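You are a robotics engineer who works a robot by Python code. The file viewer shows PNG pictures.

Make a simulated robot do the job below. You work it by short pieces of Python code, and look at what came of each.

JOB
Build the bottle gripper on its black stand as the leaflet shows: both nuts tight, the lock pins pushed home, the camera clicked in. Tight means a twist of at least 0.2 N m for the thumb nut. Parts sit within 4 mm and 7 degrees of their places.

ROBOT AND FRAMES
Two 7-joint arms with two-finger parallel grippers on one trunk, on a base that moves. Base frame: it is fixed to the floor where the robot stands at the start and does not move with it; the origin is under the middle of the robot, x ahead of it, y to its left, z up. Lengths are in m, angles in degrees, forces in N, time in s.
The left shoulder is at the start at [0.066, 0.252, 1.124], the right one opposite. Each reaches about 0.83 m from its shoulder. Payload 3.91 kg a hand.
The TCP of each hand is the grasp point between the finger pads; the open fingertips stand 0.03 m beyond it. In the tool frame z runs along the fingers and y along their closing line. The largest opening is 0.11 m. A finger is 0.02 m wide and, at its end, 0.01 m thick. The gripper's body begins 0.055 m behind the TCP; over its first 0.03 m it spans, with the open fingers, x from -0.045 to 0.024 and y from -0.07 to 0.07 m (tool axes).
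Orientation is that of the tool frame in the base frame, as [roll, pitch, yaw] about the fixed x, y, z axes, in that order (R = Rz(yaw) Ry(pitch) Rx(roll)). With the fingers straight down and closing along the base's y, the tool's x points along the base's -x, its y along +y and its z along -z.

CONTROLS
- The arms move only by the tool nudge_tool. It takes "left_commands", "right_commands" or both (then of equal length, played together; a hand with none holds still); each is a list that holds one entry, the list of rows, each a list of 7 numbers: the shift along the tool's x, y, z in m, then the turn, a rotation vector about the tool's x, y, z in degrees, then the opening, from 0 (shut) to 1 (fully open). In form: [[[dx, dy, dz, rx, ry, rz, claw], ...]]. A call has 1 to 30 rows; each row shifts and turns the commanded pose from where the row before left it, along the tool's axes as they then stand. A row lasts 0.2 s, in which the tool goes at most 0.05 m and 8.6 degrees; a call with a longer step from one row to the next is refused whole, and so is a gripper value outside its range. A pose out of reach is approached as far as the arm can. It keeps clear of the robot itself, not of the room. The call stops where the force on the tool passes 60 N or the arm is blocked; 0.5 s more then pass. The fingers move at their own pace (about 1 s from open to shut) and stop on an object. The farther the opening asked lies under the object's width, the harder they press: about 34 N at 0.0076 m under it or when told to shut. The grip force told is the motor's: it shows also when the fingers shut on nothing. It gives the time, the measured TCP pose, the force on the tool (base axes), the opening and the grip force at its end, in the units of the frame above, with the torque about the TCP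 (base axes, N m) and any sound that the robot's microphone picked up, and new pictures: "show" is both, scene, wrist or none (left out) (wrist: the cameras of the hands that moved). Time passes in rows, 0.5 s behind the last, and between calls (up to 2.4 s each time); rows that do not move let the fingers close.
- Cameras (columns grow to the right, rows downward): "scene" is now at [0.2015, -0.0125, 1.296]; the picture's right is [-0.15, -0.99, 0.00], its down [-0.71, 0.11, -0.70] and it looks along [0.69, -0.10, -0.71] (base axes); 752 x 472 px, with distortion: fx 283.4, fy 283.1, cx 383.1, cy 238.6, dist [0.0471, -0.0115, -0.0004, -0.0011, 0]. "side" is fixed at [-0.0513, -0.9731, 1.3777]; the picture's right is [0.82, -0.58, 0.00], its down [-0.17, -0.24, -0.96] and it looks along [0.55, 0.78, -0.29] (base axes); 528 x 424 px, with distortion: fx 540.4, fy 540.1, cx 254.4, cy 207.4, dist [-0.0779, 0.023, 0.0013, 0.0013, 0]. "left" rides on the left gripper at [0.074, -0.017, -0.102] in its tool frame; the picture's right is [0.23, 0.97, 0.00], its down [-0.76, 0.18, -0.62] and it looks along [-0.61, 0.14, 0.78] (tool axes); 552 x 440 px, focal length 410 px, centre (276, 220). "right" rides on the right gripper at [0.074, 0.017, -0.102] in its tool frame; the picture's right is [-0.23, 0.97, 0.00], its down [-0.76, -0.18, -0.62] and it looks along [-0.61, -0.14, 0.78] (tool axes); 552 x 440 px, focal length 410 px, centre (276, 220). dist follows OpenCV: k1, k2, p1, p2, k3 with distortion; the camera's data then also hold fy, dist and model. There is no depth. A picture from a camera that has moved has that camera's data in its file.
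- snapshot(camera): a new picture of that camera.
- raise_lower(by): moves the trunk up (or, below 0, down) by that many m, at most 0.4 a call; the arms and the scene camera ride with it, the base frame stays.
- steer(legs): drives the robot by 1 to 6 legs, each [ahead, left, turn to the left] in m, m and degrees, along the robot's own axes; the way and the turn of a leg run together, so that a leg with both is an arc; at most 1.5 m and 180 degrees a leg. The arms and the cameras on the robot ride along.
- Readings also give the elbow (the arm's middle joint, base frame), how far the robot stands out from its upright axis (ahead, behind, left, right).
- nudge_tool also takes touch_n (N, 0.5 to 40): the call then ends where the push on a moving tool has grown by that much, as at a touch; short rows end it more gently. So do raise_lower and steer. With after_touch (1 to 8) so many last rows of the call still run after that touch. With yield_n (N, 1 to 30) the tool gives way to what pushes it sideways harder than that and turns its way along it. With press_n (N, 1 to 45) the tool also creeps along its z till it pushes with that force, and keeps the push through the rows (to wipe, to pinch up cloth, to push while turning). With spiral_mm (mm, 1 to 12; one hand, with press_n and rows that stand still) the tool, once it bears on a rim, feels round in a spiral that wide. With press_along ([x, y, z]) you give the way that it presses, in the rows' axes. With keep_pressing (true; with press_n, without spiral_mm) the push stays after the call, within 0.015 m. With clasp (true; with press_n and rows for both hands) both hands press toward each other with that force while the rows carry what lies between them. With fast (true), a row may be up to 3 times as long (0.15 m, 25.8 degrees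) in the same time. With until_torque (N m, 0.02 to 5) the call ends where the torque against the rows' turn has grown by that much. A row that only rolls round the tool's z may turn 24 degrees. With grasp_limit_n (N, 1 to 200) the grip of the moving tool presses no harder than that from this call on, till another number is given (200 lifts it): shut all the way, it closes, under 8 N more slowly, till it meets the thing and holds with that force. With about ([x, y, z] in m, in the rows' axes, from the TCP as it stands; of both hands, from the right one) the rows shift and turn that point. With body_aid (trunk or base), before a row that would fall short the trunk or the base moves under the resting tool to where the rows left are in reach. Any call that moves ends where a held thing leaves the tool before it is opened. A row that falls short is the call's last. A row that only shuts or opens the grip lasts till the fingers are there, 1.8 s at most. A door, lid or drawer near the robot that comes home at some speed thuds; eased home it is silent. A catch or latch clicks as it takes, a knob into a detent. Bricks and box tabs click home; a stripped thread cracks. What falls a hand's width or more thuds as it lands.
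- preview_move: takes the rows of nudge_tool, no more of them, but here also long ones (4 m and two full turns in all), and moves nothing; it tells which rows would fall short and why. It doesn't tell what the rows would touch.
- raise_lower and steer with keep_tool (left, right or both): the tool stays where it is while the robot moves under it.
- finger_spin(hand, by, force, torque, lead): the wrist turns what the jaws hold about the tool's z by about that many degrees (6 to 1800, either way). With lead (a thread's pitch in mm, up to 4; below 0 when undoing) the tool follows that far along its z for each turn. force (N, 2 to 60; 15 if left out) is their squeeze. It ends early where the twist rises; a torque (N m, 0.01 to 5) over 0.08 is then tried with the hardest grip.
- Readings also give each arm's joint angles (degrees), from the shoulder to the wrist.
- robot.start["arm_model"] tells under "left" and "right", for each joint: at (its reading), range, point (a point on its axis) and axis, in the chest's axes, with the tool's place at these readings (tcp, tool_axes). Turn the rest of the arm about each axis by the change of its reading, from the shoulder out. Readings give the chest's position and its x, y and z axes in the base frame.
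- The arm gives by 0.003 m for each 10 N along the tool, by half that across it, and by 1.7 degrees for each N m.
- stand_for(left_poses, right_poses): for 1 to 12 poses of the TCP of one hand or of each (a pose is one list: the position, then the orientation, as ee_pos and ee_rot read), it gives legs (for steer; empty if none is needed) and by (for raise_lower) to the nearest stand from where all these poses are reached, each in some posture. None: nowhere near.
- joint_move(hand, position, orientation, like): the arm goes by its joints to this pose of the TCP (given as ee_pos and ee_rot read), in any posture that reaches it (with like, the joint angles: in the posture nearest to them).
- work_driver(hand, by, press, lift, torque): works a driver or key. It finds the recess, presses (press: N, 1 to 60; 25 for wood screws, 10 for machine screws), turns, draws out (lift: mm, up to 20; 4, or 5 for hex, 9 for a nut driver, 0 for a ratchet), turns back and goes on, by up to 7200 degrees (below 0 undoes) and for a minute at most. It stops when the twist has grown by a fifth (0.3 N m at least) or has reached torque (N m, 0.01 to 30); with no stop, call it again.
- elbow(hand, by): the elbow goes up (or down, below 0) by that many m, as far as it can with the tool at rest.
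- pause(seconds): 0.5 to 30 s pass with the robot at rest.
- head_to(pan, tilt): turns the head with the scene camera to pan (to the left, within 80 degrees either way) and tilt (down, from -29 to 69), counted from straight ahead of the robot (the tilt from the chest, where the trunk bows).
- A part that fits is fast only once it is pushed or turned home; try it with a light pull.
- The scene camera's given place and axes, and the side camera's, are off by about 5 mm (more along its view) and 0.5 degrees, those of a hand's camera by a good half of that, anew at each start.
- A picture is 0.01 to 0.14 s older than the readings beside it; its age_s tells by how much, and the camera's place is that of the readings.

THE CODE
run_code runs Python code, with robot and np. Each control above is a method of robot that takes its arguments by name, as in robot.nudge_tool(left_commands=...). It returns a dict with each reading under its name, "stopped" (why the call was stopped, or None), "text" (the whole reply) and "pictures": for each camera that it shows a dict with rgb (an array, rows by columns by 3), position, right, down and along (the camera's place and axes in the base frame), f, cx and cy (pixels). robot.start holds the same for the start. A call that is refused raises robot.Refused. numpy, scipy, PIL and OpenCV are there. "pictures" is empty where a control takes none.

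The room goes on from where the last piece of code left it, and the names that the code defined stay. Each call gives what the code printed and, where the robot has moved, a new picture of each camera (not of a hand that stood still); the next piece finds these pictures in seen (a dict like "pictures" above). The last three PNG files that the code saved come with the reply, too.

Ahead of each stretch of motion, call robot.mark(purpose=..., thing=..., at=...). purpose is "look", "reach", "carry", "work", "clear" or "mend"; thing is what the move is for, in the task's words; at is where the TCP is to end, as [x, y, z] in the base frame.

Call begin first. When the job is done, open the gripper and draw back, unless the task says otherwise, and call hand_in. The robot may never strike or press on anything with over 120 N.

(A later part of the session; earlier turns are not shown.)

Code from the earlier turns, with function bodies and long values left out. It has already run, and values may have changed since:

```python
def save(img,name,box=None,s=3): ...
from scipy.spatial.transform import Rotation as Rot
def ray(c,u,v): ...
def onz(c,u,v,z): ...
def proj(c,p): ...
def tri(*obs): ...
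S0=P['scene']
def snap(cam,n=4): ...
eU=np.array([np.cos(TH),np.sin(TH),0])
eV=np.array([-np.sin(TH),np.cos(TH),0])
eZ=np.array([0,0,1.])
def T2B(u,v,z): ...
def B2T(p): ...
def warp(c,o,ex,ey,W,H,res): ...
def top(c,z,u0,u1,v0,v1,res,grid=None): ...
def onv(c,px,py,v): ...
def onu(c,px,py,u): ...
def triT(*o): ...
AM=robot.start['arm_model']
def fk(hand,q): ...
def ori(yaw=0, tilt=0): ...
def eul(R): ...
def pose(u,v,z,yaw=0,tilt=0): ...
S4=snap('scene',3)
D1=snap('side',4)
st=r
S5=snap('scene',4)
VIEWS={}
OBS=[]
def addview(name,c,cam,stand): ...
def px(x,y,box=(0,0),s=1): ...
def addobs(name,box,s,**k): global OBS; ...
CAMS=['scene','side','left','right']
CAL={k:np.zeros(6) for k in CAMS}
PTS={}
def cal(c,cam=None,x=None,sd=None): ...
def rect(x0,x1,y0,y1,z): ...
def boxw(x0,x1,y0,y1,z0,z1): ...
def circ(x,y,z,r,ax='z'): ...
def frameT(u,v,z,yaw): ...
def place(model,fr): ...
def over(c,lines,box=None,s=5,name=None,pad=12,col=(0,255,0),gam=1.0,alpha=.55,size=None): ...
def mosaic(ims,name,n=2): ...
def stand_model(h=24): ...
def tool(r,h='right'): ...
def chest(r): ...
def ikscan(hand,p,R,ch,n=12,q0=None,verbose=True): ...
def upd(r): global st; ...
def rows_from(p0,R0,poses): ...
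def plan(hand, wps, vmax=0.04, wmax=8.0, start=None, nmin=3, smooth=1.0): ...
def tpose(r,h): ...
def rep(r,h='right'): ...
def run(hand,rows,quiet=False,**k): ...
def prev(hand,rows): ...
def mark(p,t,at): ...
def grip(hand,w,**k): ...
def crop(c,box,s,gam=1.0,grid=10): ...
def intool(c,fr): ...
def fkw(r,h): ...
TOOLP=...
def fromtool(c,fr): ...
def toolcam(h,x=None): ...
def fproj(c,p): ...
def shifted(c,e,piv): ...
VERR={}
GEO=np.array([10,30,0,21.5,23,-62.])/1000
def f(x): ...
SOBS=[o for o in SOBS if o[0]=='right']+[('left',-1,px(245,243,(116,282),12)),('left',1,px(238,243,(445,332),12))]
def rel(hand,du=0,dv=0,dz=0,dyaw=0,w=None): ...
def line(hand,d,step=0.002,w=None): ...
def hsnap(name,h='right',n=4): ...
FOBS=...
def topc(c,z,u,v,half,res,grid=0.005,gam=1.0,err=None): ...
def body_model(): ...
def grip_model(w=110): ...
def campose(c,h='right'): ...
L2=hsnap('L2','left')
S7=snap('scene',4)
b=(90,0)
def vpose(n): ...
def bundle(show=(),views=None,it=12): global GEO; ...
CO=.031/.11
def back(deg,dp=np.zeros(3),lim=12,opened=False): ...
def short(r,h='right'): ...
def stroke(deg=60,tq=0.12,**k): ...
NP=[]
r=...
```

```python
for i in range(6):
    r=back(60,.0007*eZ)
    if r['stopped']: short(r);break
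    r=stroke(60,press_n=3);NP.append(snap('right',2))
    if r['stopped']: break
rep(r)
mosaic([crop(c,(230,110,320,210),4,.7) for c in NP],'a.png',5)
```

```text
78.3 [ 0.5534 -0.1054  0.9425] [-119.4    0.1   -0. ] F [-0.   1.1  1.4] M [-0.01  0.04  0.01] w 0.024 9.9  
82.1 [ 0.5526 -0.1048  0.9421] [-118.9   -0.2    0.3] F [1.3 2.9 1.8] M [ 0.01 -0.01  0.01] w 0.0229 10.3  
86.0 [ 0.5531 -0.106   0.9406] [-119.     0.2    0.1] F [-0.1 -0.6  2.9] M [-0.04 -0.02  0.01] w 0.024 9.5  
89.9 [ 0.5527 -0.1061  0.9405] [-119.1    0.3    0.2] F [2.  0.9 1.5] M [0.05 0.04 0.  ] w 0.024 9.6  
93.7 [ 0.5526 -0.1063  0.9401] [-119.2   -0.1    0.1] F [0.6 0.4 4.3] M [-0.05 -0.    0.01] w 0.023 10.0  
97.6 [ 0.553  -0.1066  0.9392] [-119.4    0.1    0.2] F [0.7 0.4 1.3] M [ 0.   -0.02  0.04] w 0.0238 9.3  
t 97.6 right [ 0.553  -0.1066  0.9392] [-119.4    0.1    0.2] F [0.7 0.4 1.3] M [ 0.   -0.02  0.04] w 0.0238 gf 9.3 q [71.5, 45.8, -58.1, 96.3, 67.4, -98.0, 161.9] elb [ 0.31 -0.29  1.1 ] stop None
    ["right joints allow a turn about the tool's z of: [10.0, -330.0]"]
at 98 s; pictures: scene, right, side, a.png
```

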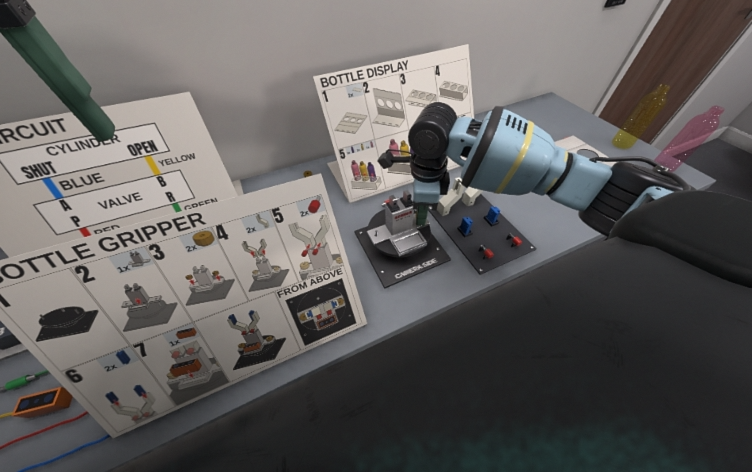

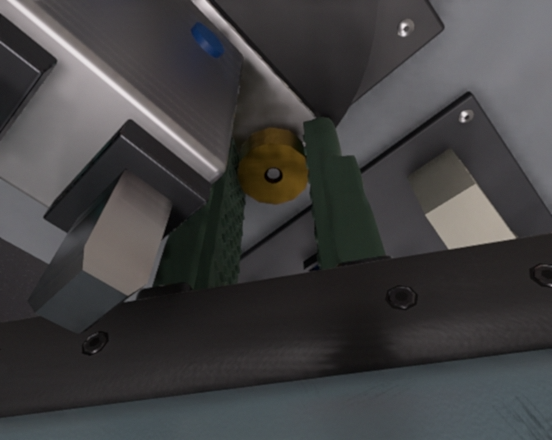

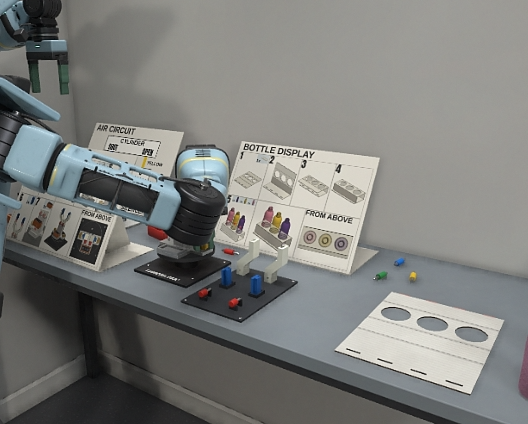

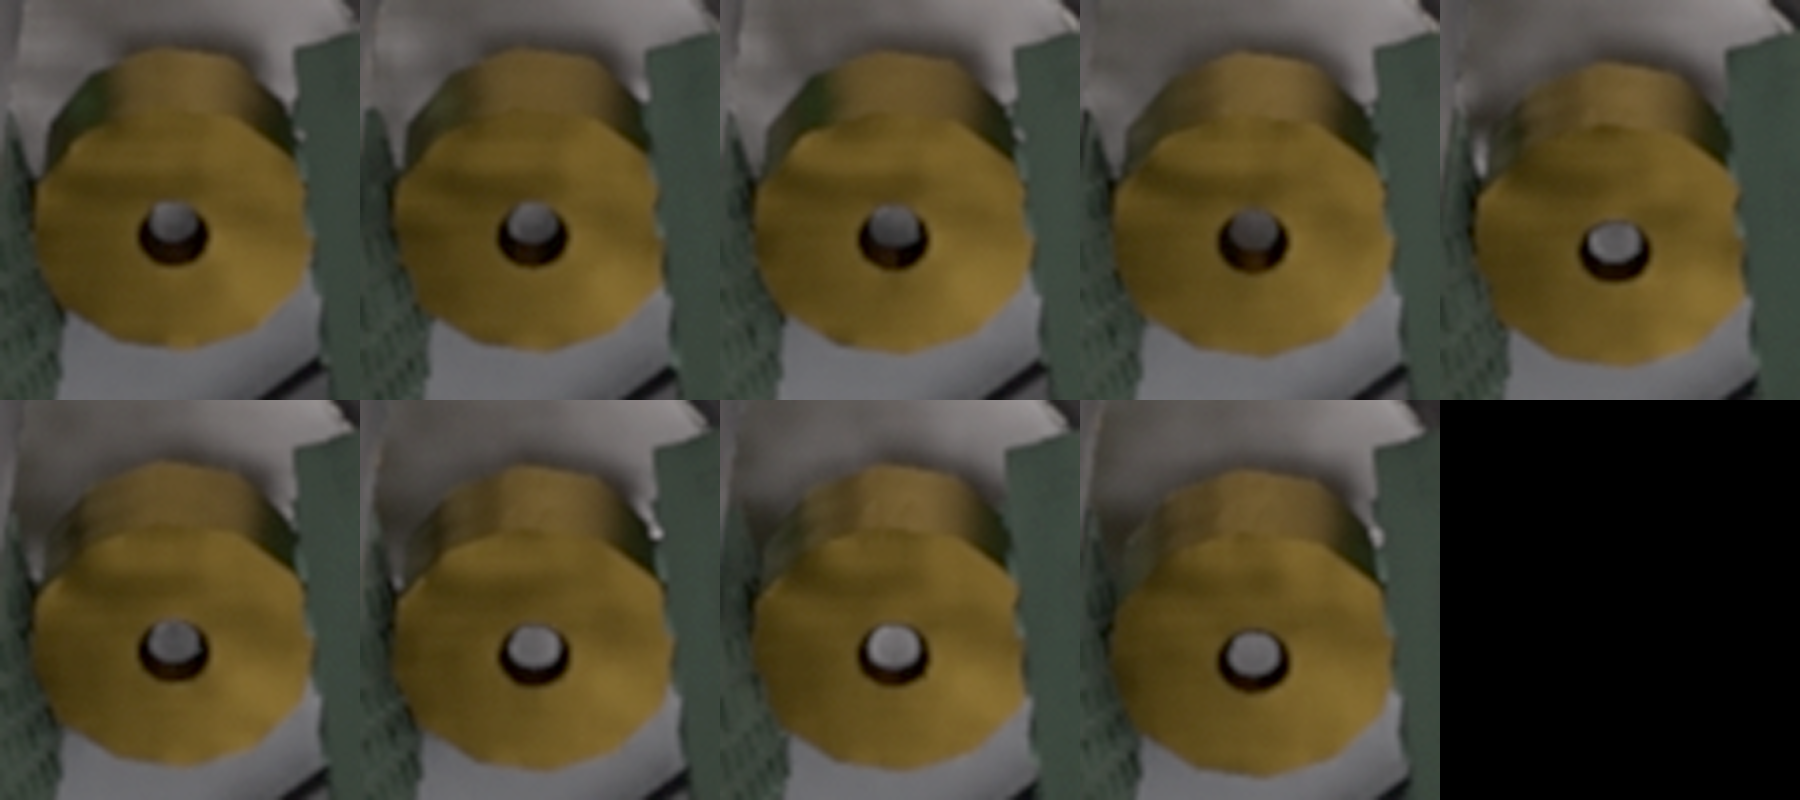

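```python
NP=[]
for i in range(12):
    r=back(60,.003*eZ if i==0 else np.zeros(3))
    if r['stopped']: short(r);break
    r=stroke(60);NP.append(snap('right',2))
    if r['stopped'] or r['right_elbow'][2]<1.04: break
rep(r)
mosaic([crop(c,(230,110,320,210),3,.7) for c in NP],'a.png',6)
```

```text
101.5 [ 0.5533 -0.1068  0.9401] [-119.2    0.3    0.2] F [ 0.2 -0.6 -0.3] M [0.09 0.06 0.03] w 0.0237 9.8  
105.5 [ 0.5535 -0.1066  0.9401] [-119.2   -0.1    0.1] F [ 0.9  1.3 -0.8] M [ 0.01 -0.01  0.05] w 0.0228 9.8  
109.6 [ 0.5531 -0.1071  0.9402] [-119.4   -0.1    0. ] F [-0.1 -0.5  0.9] M [ 0.01 -0.01 -0.05] w 0.0242 10.0  
113.3 [ 0.5532 -0.1071  0.9405] [-119.2    0.1    0. ] F [-0.5  0.6 -0.5] M [0.01 0.02 0.01] w 0.0241 9.4  
117.1 [ 0.5534 -0.1064  0.94  ] [-119.2   -0.2    0.2] F [0.9 2.2 0.7] M [-0.01 -0.03 -0.02] w 0.0231 10.2  
120.9 [ 0.5535 -0.1069  0.941 ] [-119.3    0.1    0. ] F [-0.3  0.2 -0.6] M [-0.02 -0.   -0.02] w 0.0229 10.7  
125.1 [ 0.553  -0.1063  0.9392] [-119.1    0.1    0.1] F [-0.1 -0.4  0. ] M [ 0.01 -0.04  0.  ] w 0.0241 10.0  
128.8 [ 0.5526 -0.1062  0.9421] [-119.4   -0.     0.1] F [2.6 2.  0.2] M [ 0.05 -0.01  0.01] w 0.024 9.8  
133.1 [ 0.5526 -0.1066  0.9421] [-119.1   -0.     0.1] F [-0.6 -0.1  2.6] M [-0.03  0.07  0.  ] w 0.0229 9.7  
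136.9 [ 0.553  -0.1064  0.9411] [-119.     0.1    0. ] F [ 1.4  1.5 -0.4] M [ 0.03 -0.    0.04] w 0.024 9.8  
140.6 [ 0.553  -0.1065  0.9412] [-119.1   -0.     0. ] F [-1.6 -0.6 -0.2] M [0.02 0.   0.02] w 0.0244 10.2  
145.1 [ 0.5531 -0.1061  0.9409] [-119.3   -0.     0.2] F [1.  3.1 0.3] M [ 0.01 -0.05  0.06] w 0.0227 9.8  
t 145.1 right [ 0.5531 -0.1061  0.9409] [-119.3   -0.     0.2] F [1.  3.1 0.3] M [ 0.01 -0.05  0.06] w 0.0227 gf 9.8 q [71.1, 45.7, -57.6, 96.4, 67.2, -98.2, 161.6] elb [ 0.31 -0.29  1.1 ] stop None
    ["right joints allow a turn about the tool's z of: [10.0, -330.0]"]
at 145 s; pictures: scene, side, a.png
```

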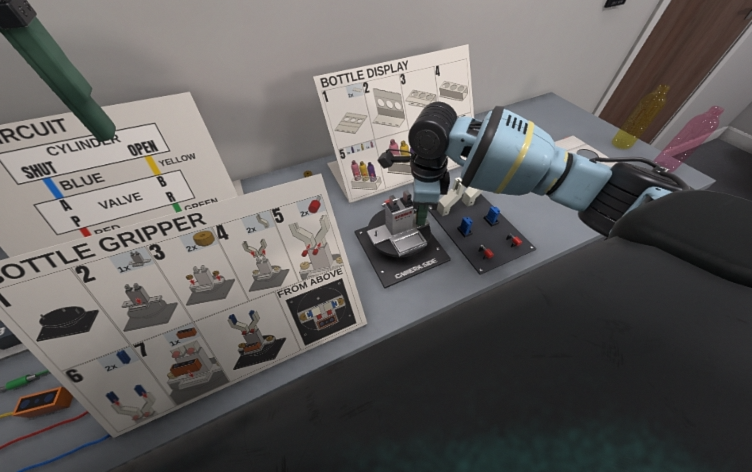

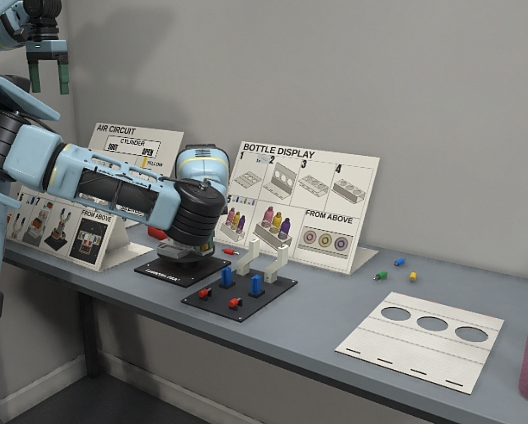

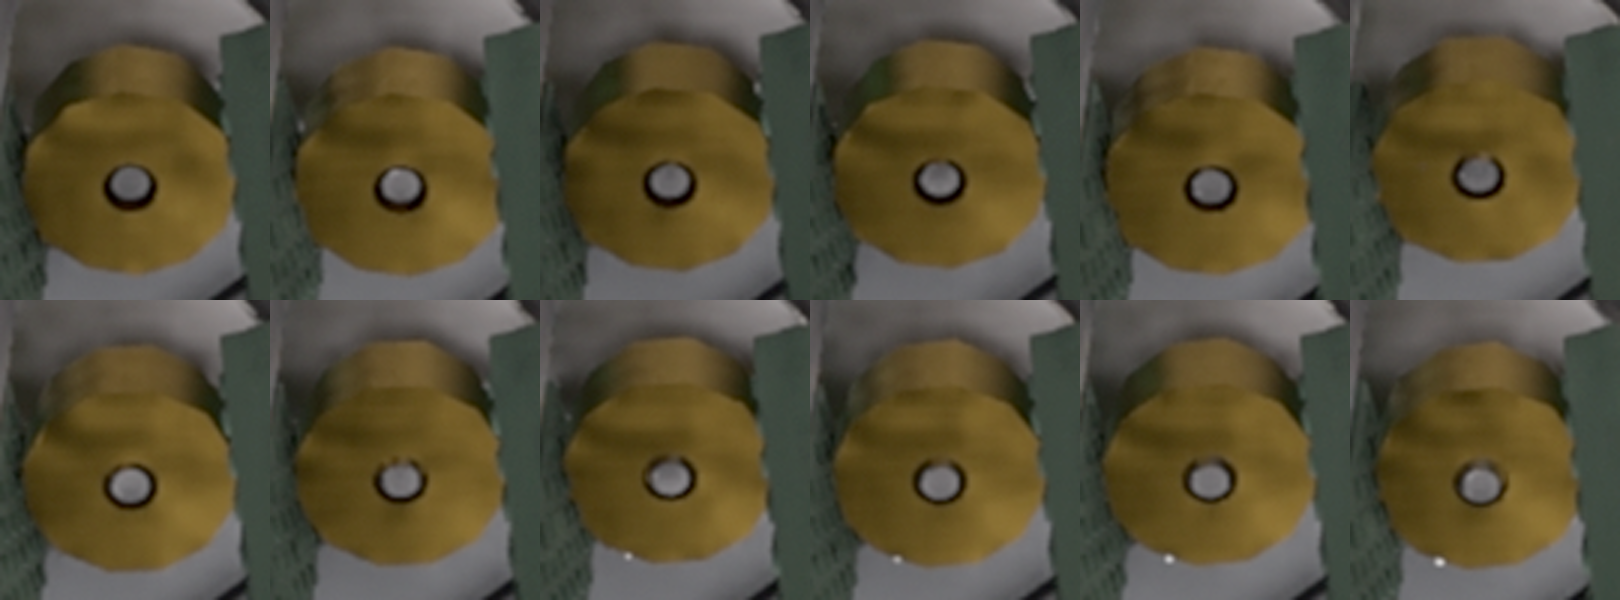

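```python
NP=[]
for i in range(12):
    r=back(60)
    if r['stopped']: short(r);break
    r=stroke(60);NP.append(snap('right',2))
    if r['stopped']: break
rep(r)
mosaic([crop(c,(230,110,320,210),3,.7) for c in NP],'a.png',6)
```

```text
149.2 [ 0.5522 -0.1057  0.9409] [-119.3    0.3    0.2] F [0.1 0.3 0.2] M [-0.03 -0.04  0.06] w 0.0228 9.9  
152.9 [ 0.5522 -0.1065  0.941 ] [-119.4    0.1    0. ] F [-0.3  0.9 -0.4] M [ 0.06  0.06 -0.01] w 0.0243 9.8  
156.6 [ 0.5523 -0.1062  0.9414] [-119.3   -0.     0.2] F [ 2.9  0.9 -0.5] M [-0.01 -0.09  0.09] w 0.0243 10.3  
159.9 [ 0.5524 -0.1064  0.9415] [-73.2   0.1   0. ] F [ 0.8 -0.1 -0.5] M [ 0.02 -0.04  0.03] w 0.0228 7.8 stopped in row 3 (right hand): the torque grew by the amount asked; the commanded pose is now the measured one 
t 159.9 right [ 0.5524 -0.1064  0.9415] [-73.2   0.1   0. ] F [ 0.8 -0.1 -0.5] M [ 0.02 -0.04  0.03] w 0.0228 gf 7.8 q [75.1, 47.1, -62.7, 96.6, 70.0, -95.9, 116.8] elb [ 0.31 -0.3   1.11] stop stopped in row 3 (right hand): the torque grew by the amount asked; the commanded pose is now the measured one
    ["right joints allow a turn about the tool's z of: [60.0, -290.0]", 'stopped in row 3 (right hand): the torque grew by the amount asked; the commanded pose is now the measured one']
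at 160 s; pictures: scene, right, side, a.png
```

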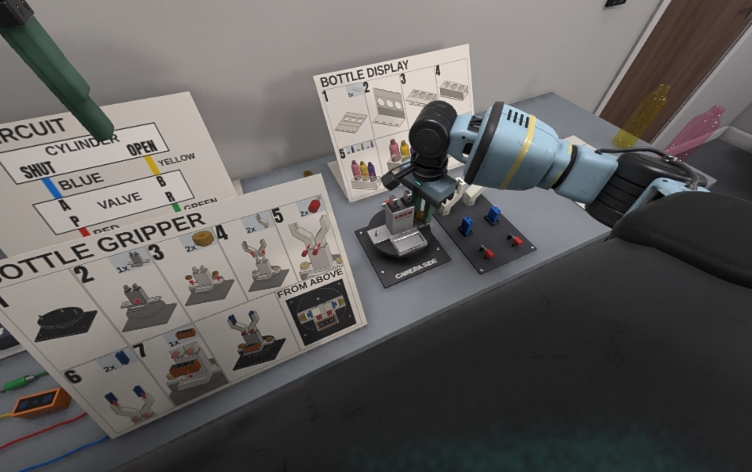

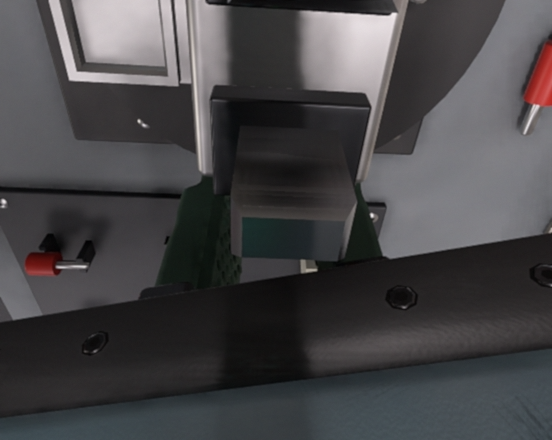

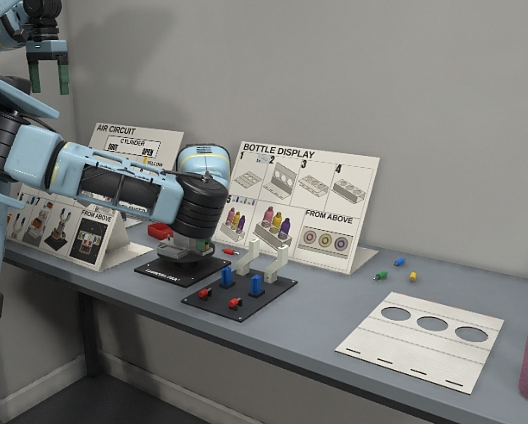

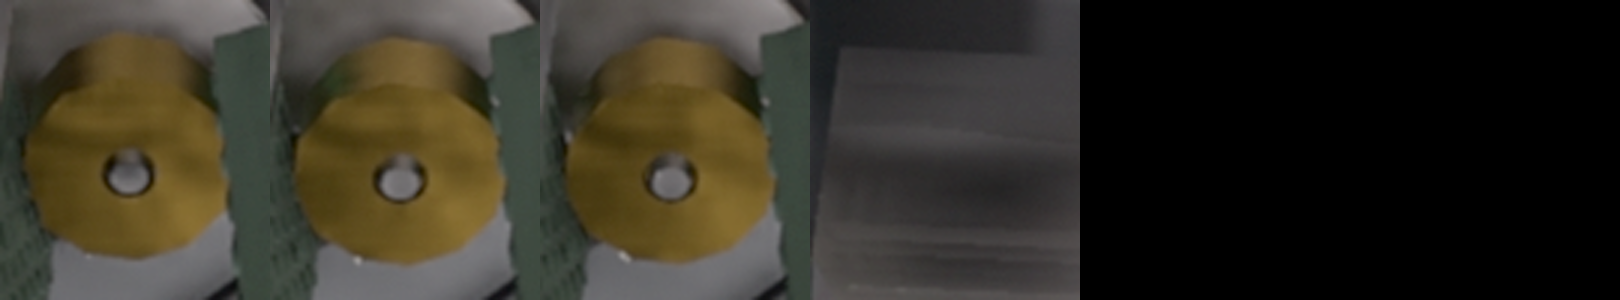

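```python
r=grip('right',0,grasp_limit_n=200)
r=run('right',[[0,0,0,0,0,2,0]]*22,until_torque=0.35)
```

```text
t 160.3 right [ 0.5524 -0.1064  0.9415] [-73.2   0.2   0. ] F [-0.6  0.3 -0.1] M [-0.05  0.12  0.04] w 0.0223 gf 32.5 q [75.0, 47.1, -62.7, 96.6, 70.0, -95.9, 116.8] elb [ 0.31 -0.3   1.11] stop None
    ['left_mean force: [-0.22, -0.21, 0.19]', 'right_mean force: [0.59, 0.12, 0.24]', "right joints allow a turn about the tool's z of: [60.0, -290.0]"]
t 162.9 right [ 0.5523 -0.1063  0.9415] [-82.    0.1   0.1] F [ 0.6  0.4 -0.1] M [-0.04 -0.08 -0.08] w 0.0223 gf 32.7 q [74.3, 46.8, -61.5, 96.6, 69.4, -96.5, 125.4] elb [ 0.31 -0.3   1.11] stop stopped in row 5 (right hand): the torque grew by the amount asked; the commanded pose is now the measured one
    ["right joints allow a turn about the tool's z of: [50.0, -300.0]", 'stopped in row 5 (right hand): the torque grew by the amount asked; the commanded pose is now the measured one']
at 163 s; pictures: scene, right, side
```

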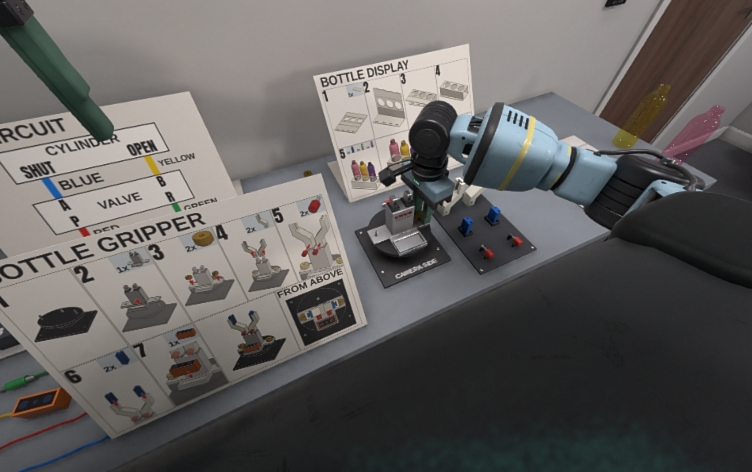

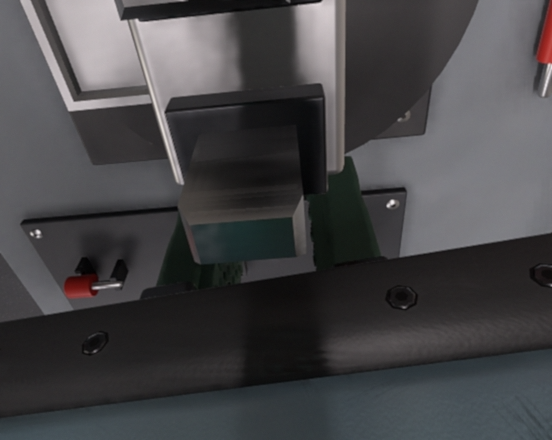

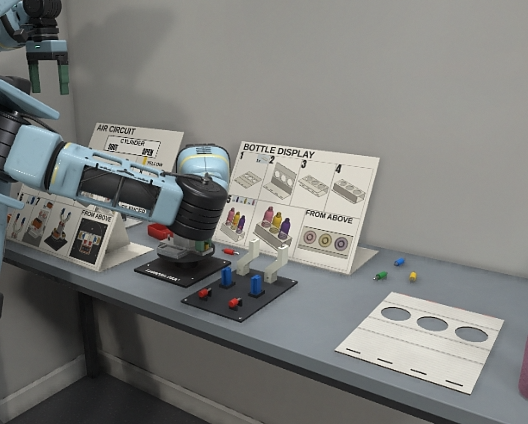

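```python
r=run('right',[[0,0,0,0,0,.6,0]]*2+[[0,0,0,0,0,0,0]])
R17=hsnap('R17')
save(L2,'a.png',(440,0,552,130),8)
print(triT((cal(L2),498,60),(cal(S7),42,400),(cal(S4),305,260)))
```

```text
t 163.6 right [ 0.5523 -0.1063  0.9415] [-82.3   0.2  -0. ] F [-0.2 -0.6 -0.3] M [ 0.01 -0.06  0.33] w 0.0223 gf 31.8 q [74.2, 46.8, -61.5, 96.6, 69.4, -96.6, 125.7] elb [ 0.31 -0.3   1.1 ] stop None
    ["right joints allow a turn about the tool's z of: [50.0, -300.0]"]
(array([0.4868, 0.6046, 0.8847]), [0.0011, 0.0021, 0.0025])
at 164 s; pictures: scene, side, a.png
```

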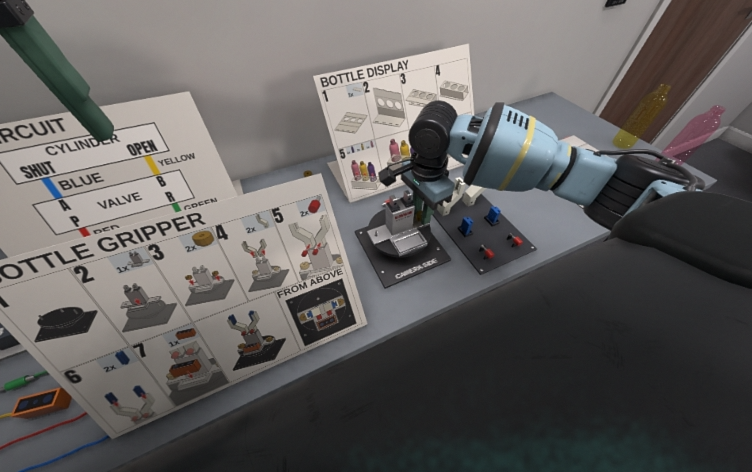

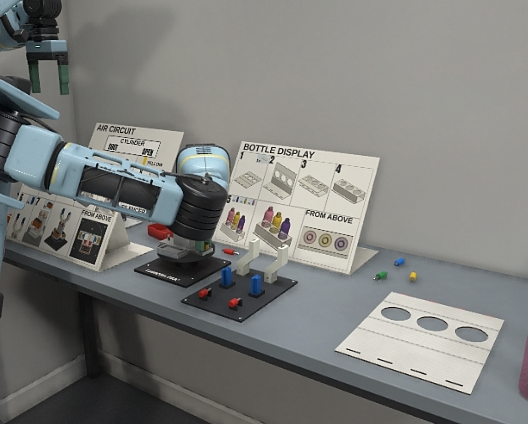

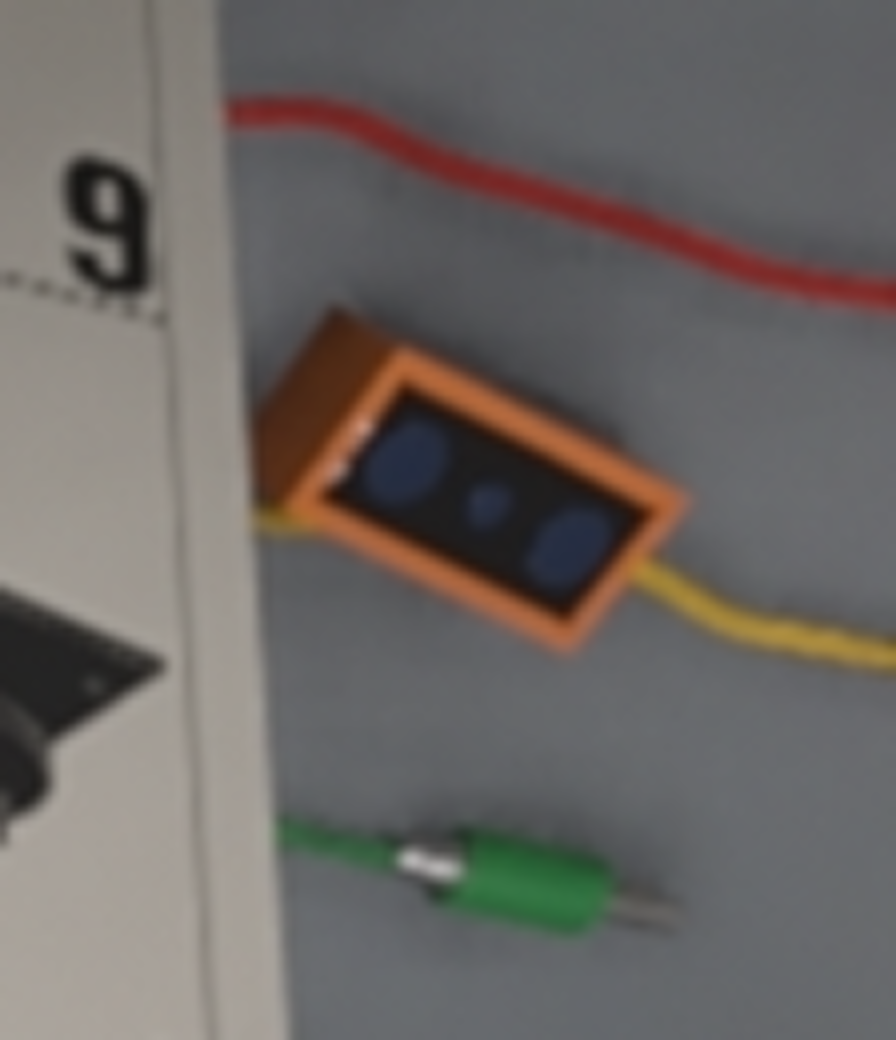

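```python
cD=cal(D1)
for uv in [(60,322),(57,350),(72,196),(48,322)]:
    print(uv,[onv(cD,*uv,v).round(3) for v in(-.12,-.06,0.06,.12)])
print('table edge',B2T(onz(cal(S5),400,326,.848)),B2T(onz(cal(S0),400,337,.848)),B2T(onz(cal(S0),180,198,.848)))
save(D1,'a.png',(0,150,200,424),4)
cp,cR=chest(st)
def chest_at(du,dv,dyaw,base=None):
    b=np.array(list(st['robot x, y, heading'][:2])+[0]);Q=Rot.from_euler('z',dyaw,degrees=True).as_matrix();cp,cR=chest(st)
    return b+T2B(du,dv,0)+Q@(cp-b),Q@cR
for a in [(.12,0.0,25),(.12,.03,25)]:
    ch=chest_at(*a);print(a,'shoulder',B2T(ch[0]+ch[1]@[.02,-.252,0]));ikscan('right',T2B(.884,.083,.883),ori(-45),ch)
```

```text
(60, 322) [array([ 0.131, -0.12 ,  0.902]), array([ 0.17 , -0.06 ,  0.865]), array([0.249, 0.06 , 0.792]), array([0.288, 0.12 , 0.755])]
(57, 350) [array([ 0.117, -0.12 ,  0.851]), array([ 0.156, -0.06 ,  0.81 ]), array([0.232, 0.06 , 0.729]), array([0.27 , 0.12 , 0.688])]
(72, 196) [array([ 0.185, -0.12 ,  1.126]), array([ 0.228, -0.06 ,  1.107]), array([0.315, 0.06 , 1.068]), array([0.358, 0.12 , 1.049])]
(48, 322) [array([ 0.107, -0.12 ,  0.913]), array([ 0.144, -0.06 ,  0.877]), array([0.219, 0.06 , 0.805]), array([0.256, 0.12 , 0.769])]
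table edge [ 0.3647 -0.1429  0.848 ] [ 0.3609 -0.1997  0.848 ] [0.9534 0.1047 0.848 ]
(0.12, 0.0, 25) shoulder [ 0.316  -0.036   1.2234]
  sw 15 [ 116.   19. -169.   53.  161.  -49.   66.] margin -22 elbow [0.65 0.   1.25]
  sw 30 [ 114.   26. -154.   53.  142.  -52.   74.] margin -7 elbow [ 0.65 -0.03  1.24]
  sw 45 [ 110.   31. -139.   53.  126.  -57.   80.] margin 8 elbow [ 0.65 -0.05  1.22]
  sw 60 [ 104.   35. -122.   53.  110.  -63.   83.] margin 25 elbow [ 0.65 -0.07  1.2 ]
  sw 75 [  97.   38. -104.   53.   96.  -70.   85.] margin 43 elbow [ 0.64 -0.08  1.17]
  sw 90 [ 89.  38. -86.  53.  83. -77.  85.] margin 38 elbow [ 0.64 -0.09  1.14]
  sw 105 [ 81.  37. -67.  53.  70. -84.  84.] margin 31 elbow [ 0.63 -0.08  1.12]
  sw 120 [ 74.  33. -50.  53.  57. -90.  80.] margin 25 elbow [ 0.62 -0.08  1.09]
  sw 135 [ 69.  29. -34.  53.  43. -95.  76.] margin 20 elbow [ 0.61 -0.06  1.07]
(0.12, 0.03, 25) shoulder [ 0.316  -0.006   1.2234]
  sw 15 [ 118.   23. -170.   56.  160.  -48.   64.] margin -23 elbow [0.65 0.01 1.26]
  sw 30 [ 116.   29. -155.   56.  142.  -51.   72.] margin -8 elbow [ 0.65 -0.02  1.25]
  sw 45 [ 111.   35. -140.   56.  125.  -56.   78.] margin 7 elbow [ 0.65 -0.04  1.23]
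  sw 60 [ 105.   39. -123.   56.  110.  -63.   82.] margin 24 elbow [ 0.64 -0.06  1.2 ]
  sw 75 [  97.   42. -104.   56.   96.  -70.   84.] margin 43 elbow [ 0.64 -0.08  1.18]
  sw 90 [ 88.  42. -85.  56.  83. -77.  84.] margin 38 elbow [ 0.63 -0.08  1.14]
  sw 105 [ 79.  40. -65.  56.  70. -84.  82.] margin 31 elbow [ 0.62 -0.08  1.11]
  sw 120 [ 72.  37. -47.  56.  57. -91.  79.] margin 24 elbow [ 0.61 -0.07  1.09]
  sw 135 [ 67.  32. -31.  56.  43. -96.  74.] margin 19 elbow [ 0.6  -0.05  1.06]
at 164 s; pictures: a.png
```

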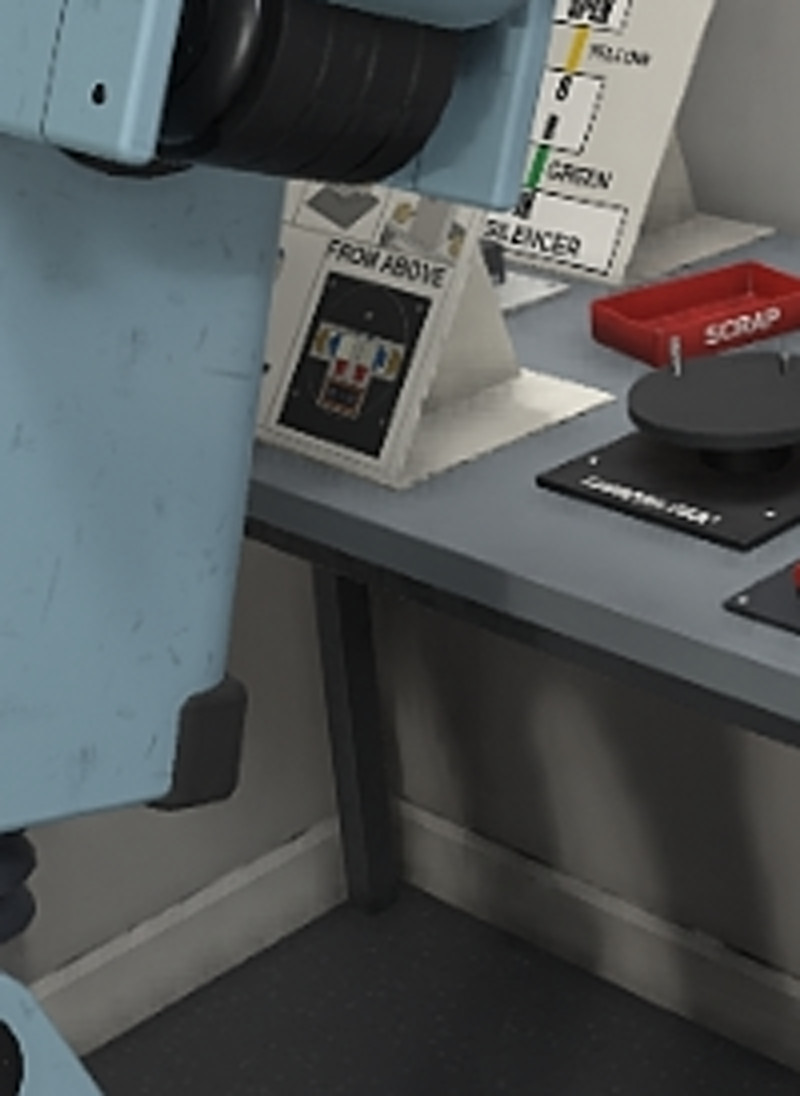

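```python
def arm_spheres(S,E,W,p,R):
    sp=[]
    for t in np.linspace(.1,.9,9): sp.append((S+(E-S)*t,.058))
    sp.append((E,.072));d=(E-W)/np.linalg.norm(E-W)
    for s_,r_ in[(0,.05),(.03,.046),(.06,.05),(.085,.06),(.11,.06),(.14,.057),(.17,.05),(.2,.046),(.24,.05)]: sp.append((W+d*s_,r_))
    for x,y,z,r_ in[(0,0,-.13,.036),(0,0,-.1,.036),(0,.036,-.078,.034),(0,-.036,-.078,.034),(-.03,0,-.075,.024),(.08,.017,-.11,.02),(0,.025,-.02,.016),(0,-.025,-.02,.016),(0,.025,.018,.014),(0,-.025,.018,.014)]: sp.append((p+R@[x,y,z],r_))
    return sp
def spheres_now(r,h='right'):
    cp,cR=chest(r);p,R=tool(r,h);return arm_spheres(cp+cR@np.array(AM[h]['point'][1]),np.array(r[h+'_elbow']),p-R[:,2]*.19,p,R)
def sph_lines(c,sp):
    cc=cal(c);t=np.linspace(0,2*np.pi,31)[:,None];o=[]
    for q,r_ in sp:
        d=q-cc['position'];d/=np.linalg.norm(d)
        if d@cc['along']<.6: continue
        a=np.cross(d,eZ);a/=np.linalg.norm(a);o.append(q+r_*(np.cos(t)*a+np.sin(t)*np.cross(d,a)))
    return o
S8=snap('scene',2);S8['cam']='scene';D4=snap('side',2);D4['cam']='side'
sp=spheres_now(st)
mosaic([over(S8,sph_lines(S8,sp),box=(360,70,720,300),s=2.4),over(D4,sph_lines(D4,sp),box=(0,80,280,280),s=2.8)],'a.png')
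LEAF={'grip':(T2B(.397,.097,.848),.42),'disp':(T2B(.729,-.409,.848),.423),'air':(T2B(.757,.255,.848),.32)}
lup=T2B(.149,0,.263);llen=np.linalg.norm(lup);lup/=llen
def clear(sp):
    o={}
    for k,(a,w) in LEAF.items():
        ln=llen if k!='air' else .36
        o[k]=round(float(min(np.linalg.norm(q-(a+eV*np.clip((q-a)@eV,0,w)+lup*np.clip((q-a)@lup,0,ln)))-r_ for q,r_ in sp)),3)
    o['wall']=round(float(min(.965-q@eU-r_ for q,r_ in sp)),3)
    return o
def arm_at(S,p,R,sw,hand='right'):
    W=p-R[:,2]*.19;a,b=.3342,.3087;d=np.linalg.norm(W-S);ax=(W-S)/d
    if d>.625: return None
    x=(a*a-b*b+d*d)/(2*d);h=np.sqrt(a*a-x*x);e1=eZ-ax*ax[2];e1/=np.linalg.norm(e1);e2=np.cross(ax,e1)*(1 if hand=='right' else -1)
    return arm_spheres(S,S+ax*x+h*(np.cos(np.radians(sw))*e1+np.sin(np.radians(sw))*e2),W,p,R)
for sv in(0,.05,.1,.15,.2):
    for sw in(50,65,80):
        sp=arm_at(T2B(.295,sv,1.2234),T2B(.884,.083,.883),ori(-45),sw);print(sv,sw,sp and clear(sp))
print('air',triT((cal(S4),506.5,166),(cal(D1),184,132)),triT((cal(S7),189,91),(cal(D1),184,132)))
```

```text
0 50 {'grip': 0.096, 'disp': 0.007, 'air': 0.083, 'wall': 0.022}
0 65 {'grip': 0.095, 'disp': 0.004, 'air': 0.083, 'wall': 0.022}
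0 80 {'grip': 0.093, 'disp': 0.001, 'air': 0.083, 'wall': 0.022}
0.05 50 {'grip': 0.08, 'disp': 0.011, 'air': 0.083, 'wall': 0.022}
0.05 65 {'grip': 0.077, 'disp': 0.008, 'air': 0.083, 'wall': 0.022}
0.05 80 {'grip': 0.072, 'disp': 0.005, 'air': 0.083, 'wall': 0.022}
0.1 50 {'grip': 0.064, 'disp': 0.015, 'air': 0.083, 'wall': 0.022}
0.1 65 {'grip': 0.058, 'disp': 0.012, 'air': 0.083, 'wall': 0.022}
0.1 80 {'grip': 0.049, 'disp': 0.01, 'air': 0.083, 'wall': 0.022}
0.15 50 {'grip': 0.048, 'disp': 0.019, 'air': 0.083, 'wall': 0.022}
0.15 65 {'grip': 0.037, 'disp': 0.017, 'air': 0.083, 'wall': 0.022}
0.15 80 {'grip': 0.025, 'disp': 0.015, 'air': 0.083, 'wall': 0.022}
0.2 50 {'grip': 0.035, 'disp': 0.022, 'air': 0.083, 'wall': 0.022}
0.2 65 {'grip': 0.021, 'disp': 0.021, 'air': 0.083, 'wall': 0.022}
0.2 80 {'grip': 0.005, 'disp': 0.02, 'air': 0.083, 'wall': 0.022}
air (array([0.9117, 0.2666, 1.1116]), [0.0005, 0.0005]) (array([0.9101, 0.2643, 1.1134]), [0.0011, 0.0011])
at 164 s; pictures: a.png
```

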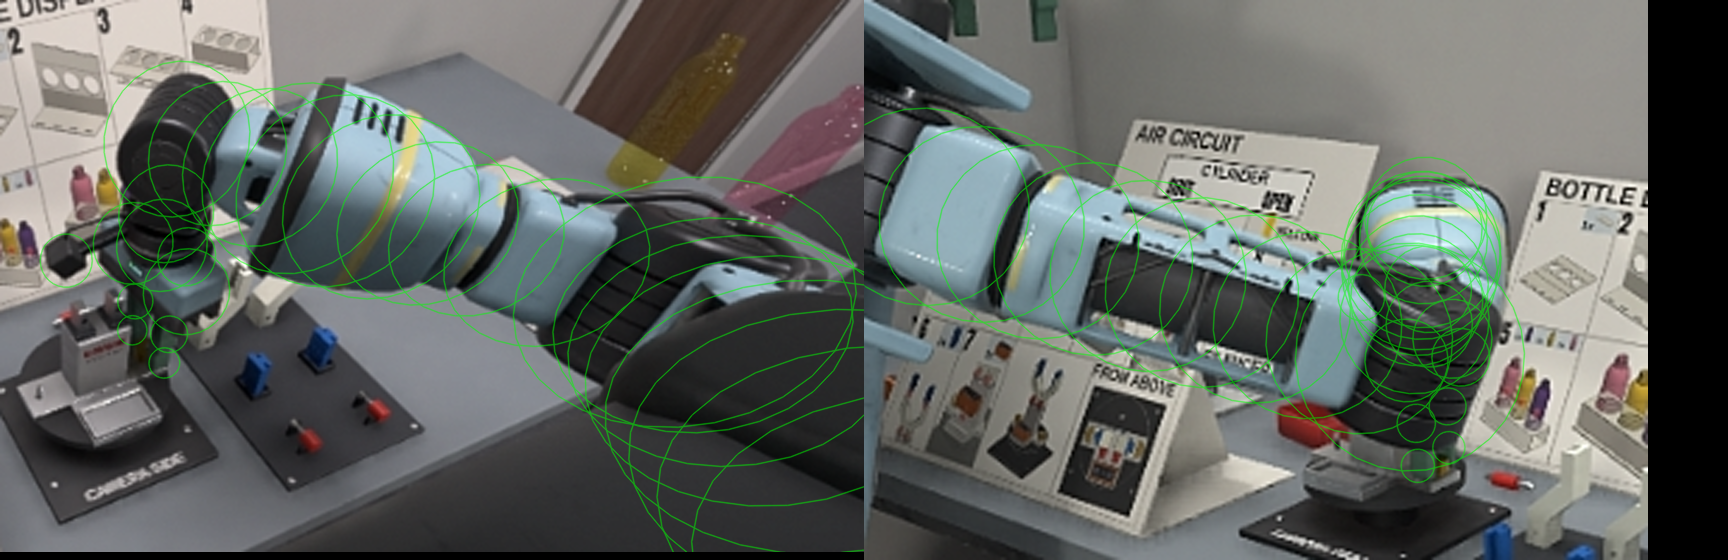

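```python
mosaic([crop(D4,(30,0,130,160),5),crop(S4,(300,60,400,220),5),crop(S7,(0,0,100,160),5)],'a.png',3)
save(D4,'b.png',(0,260,260,424),4)
def plane_x(o1,o2):
    (a,d),(b,e)=ray(cal(o1[0]),*o1[1:]),ray(cal(o2[0]),*o2[1:]);t=np.linalg.solve(np.array([d[:2],-e[:2]]).T,(b-a)[:2]);return B2T(a+d*t[0])
print(plane_x((D4,75,90),(S4,350,120)))
print('table left',B2T(onz(cal(S4),218,257,.848)),B2T(onz(cal(S4),300,215,.848)))
```

```text
[1.032  0.965  1.2105]
table left [0.3503 0.857  0.848 ] [0.648  0.8602 0.848 ]
at 164 s; pictures: a.png, b.png
```

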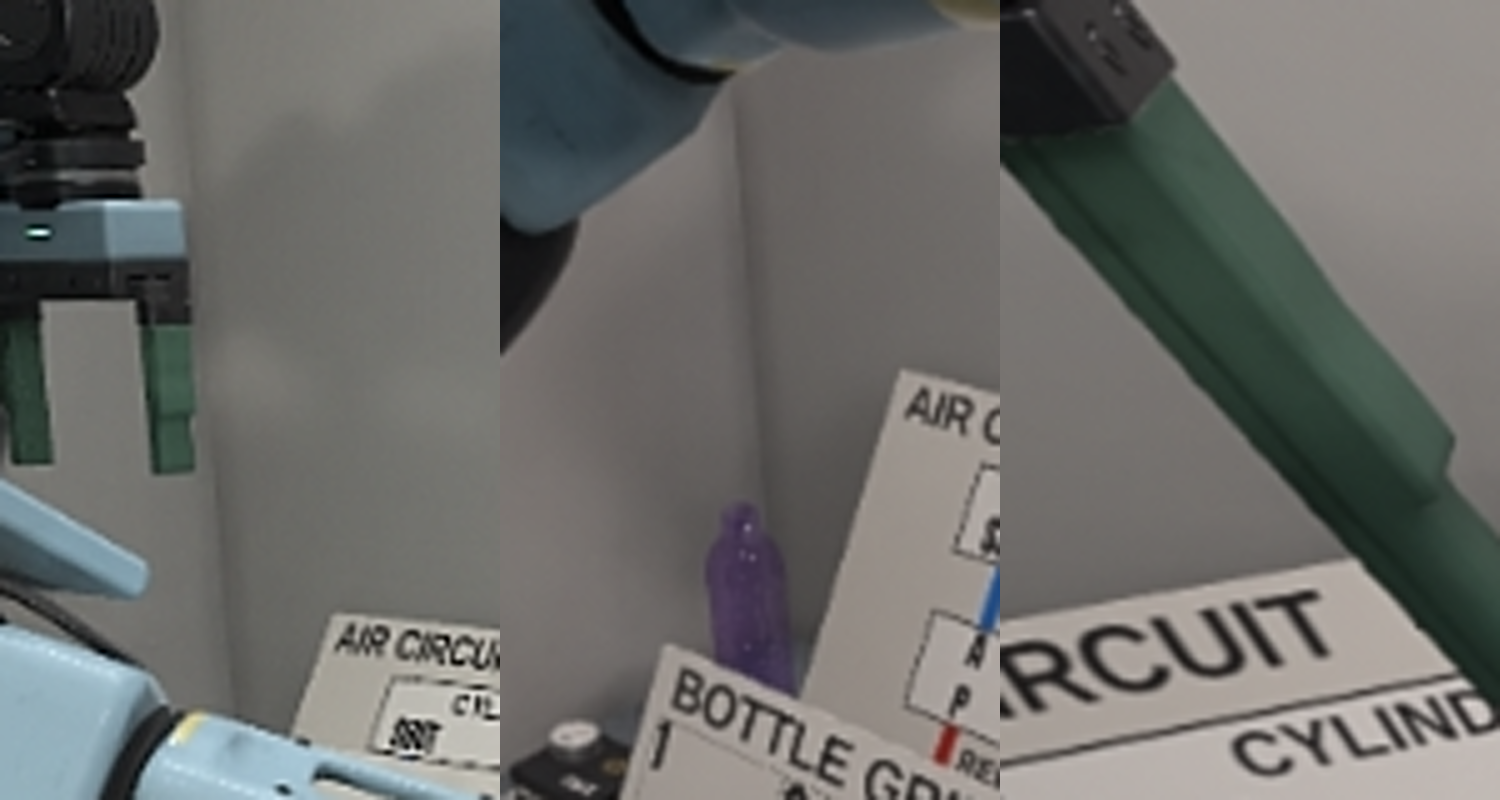

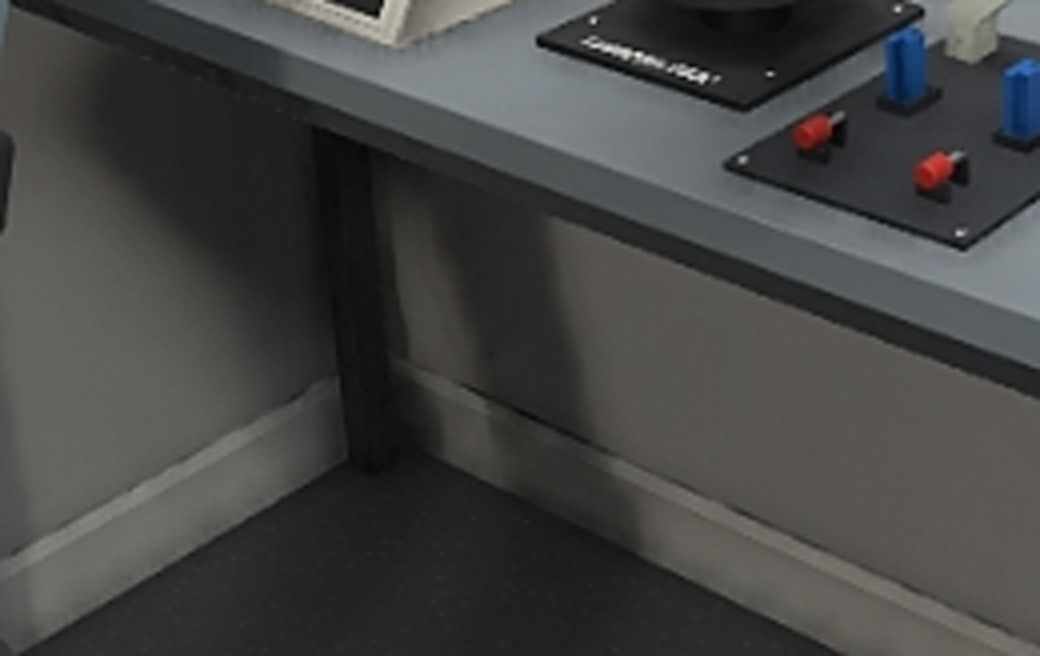

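```python
for uv in [(50,655),(345,470),(420,455),(830,655),(372,474)]:
    print(B2T(onz(cal(D4),*px(*uv,(0,260),4),0)).round(3))
print(B2T(st['left_elbow']),B2T(st['left_ee_pos']),st['stands out'])
```

```text
[0.487 0.832 0.   ]
[0.856 0.847 0.   ]
[0.923 0.803 0.   ]
[0.929 0.223 0.   ]
[0.869 0.817 0.   ]
[0.3655 0.5828 1.3435] [0.4668 0.3266 1.2951] [0.552, 0.28, 0.474, 0.555]
at 164 s; pictures: none, as the robot has not moved
```

```python
p,R=tool(st)
mark('clear','thumb nut',p+T2B(.02,-.01,.17))
r=run('right',[[0,0,0,0,0,0,.038/.11]],quiet=True)
r=run('right',plan('right',[(p+T2B(0,-.005,.11),None),(p+T2B(.03,-.02,.17),ori(-70))]))
mark('reach','second thumb nut',T2B(.884,.083,.883))
if not r['stopped']:
    # chord of the leg, in the axes at half of the turn
    d=Rot.from_euler('z',-7.5,degrees=True).apply([.127,.115,0])
    r=upd(robot.steer(legs=[[float(d[0]),float(d[1]),15]]));rep(r);b=r['robot x, y, heading'];print(B2T([b[0],b[1],0]),b[2]-19.9,B2T(r['left_elbow']))
    print(clear(spheres_now(st)))
```

```text
t 166.1 right [ 0.5823 -0.127   1.1108] [-70.   -0.   -0.1] F [ 0.6 -0.2  0.2] M [-0.03  0.    0.02] w 0.0382 gf 0.1 q [102.8, 47.6, -72.0, 88.9, 87.6, -105.7, 110.8] elb [ 0.34 -0.3   1.22] stop None
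    ["right joints allow a turn about the tool's z of: [60.0, -280.0]"]
t 168.2 right [0.7713 0.1317 1.112 ] [-55.    0.1  -0. ] F [-0.  -0.3  0.3] M [ 0.03  0.02 -0.03] w 0.0382 gf 0.1 q [102.8, 47.6, -71.9, 88.9, 87.5, -105.8, 110.9] elb [ 0.58 -0.1   1.22] stop None
[0.1882 0.2966 0.    ] 15.200000000000003 [0.3788 0.7628 1.3443]
{'grip': 0.133, 'disp': 0.126, 'air': 0.128, 'wall': 0.13}
at 168 s; pictures: scene, right, left, side
```

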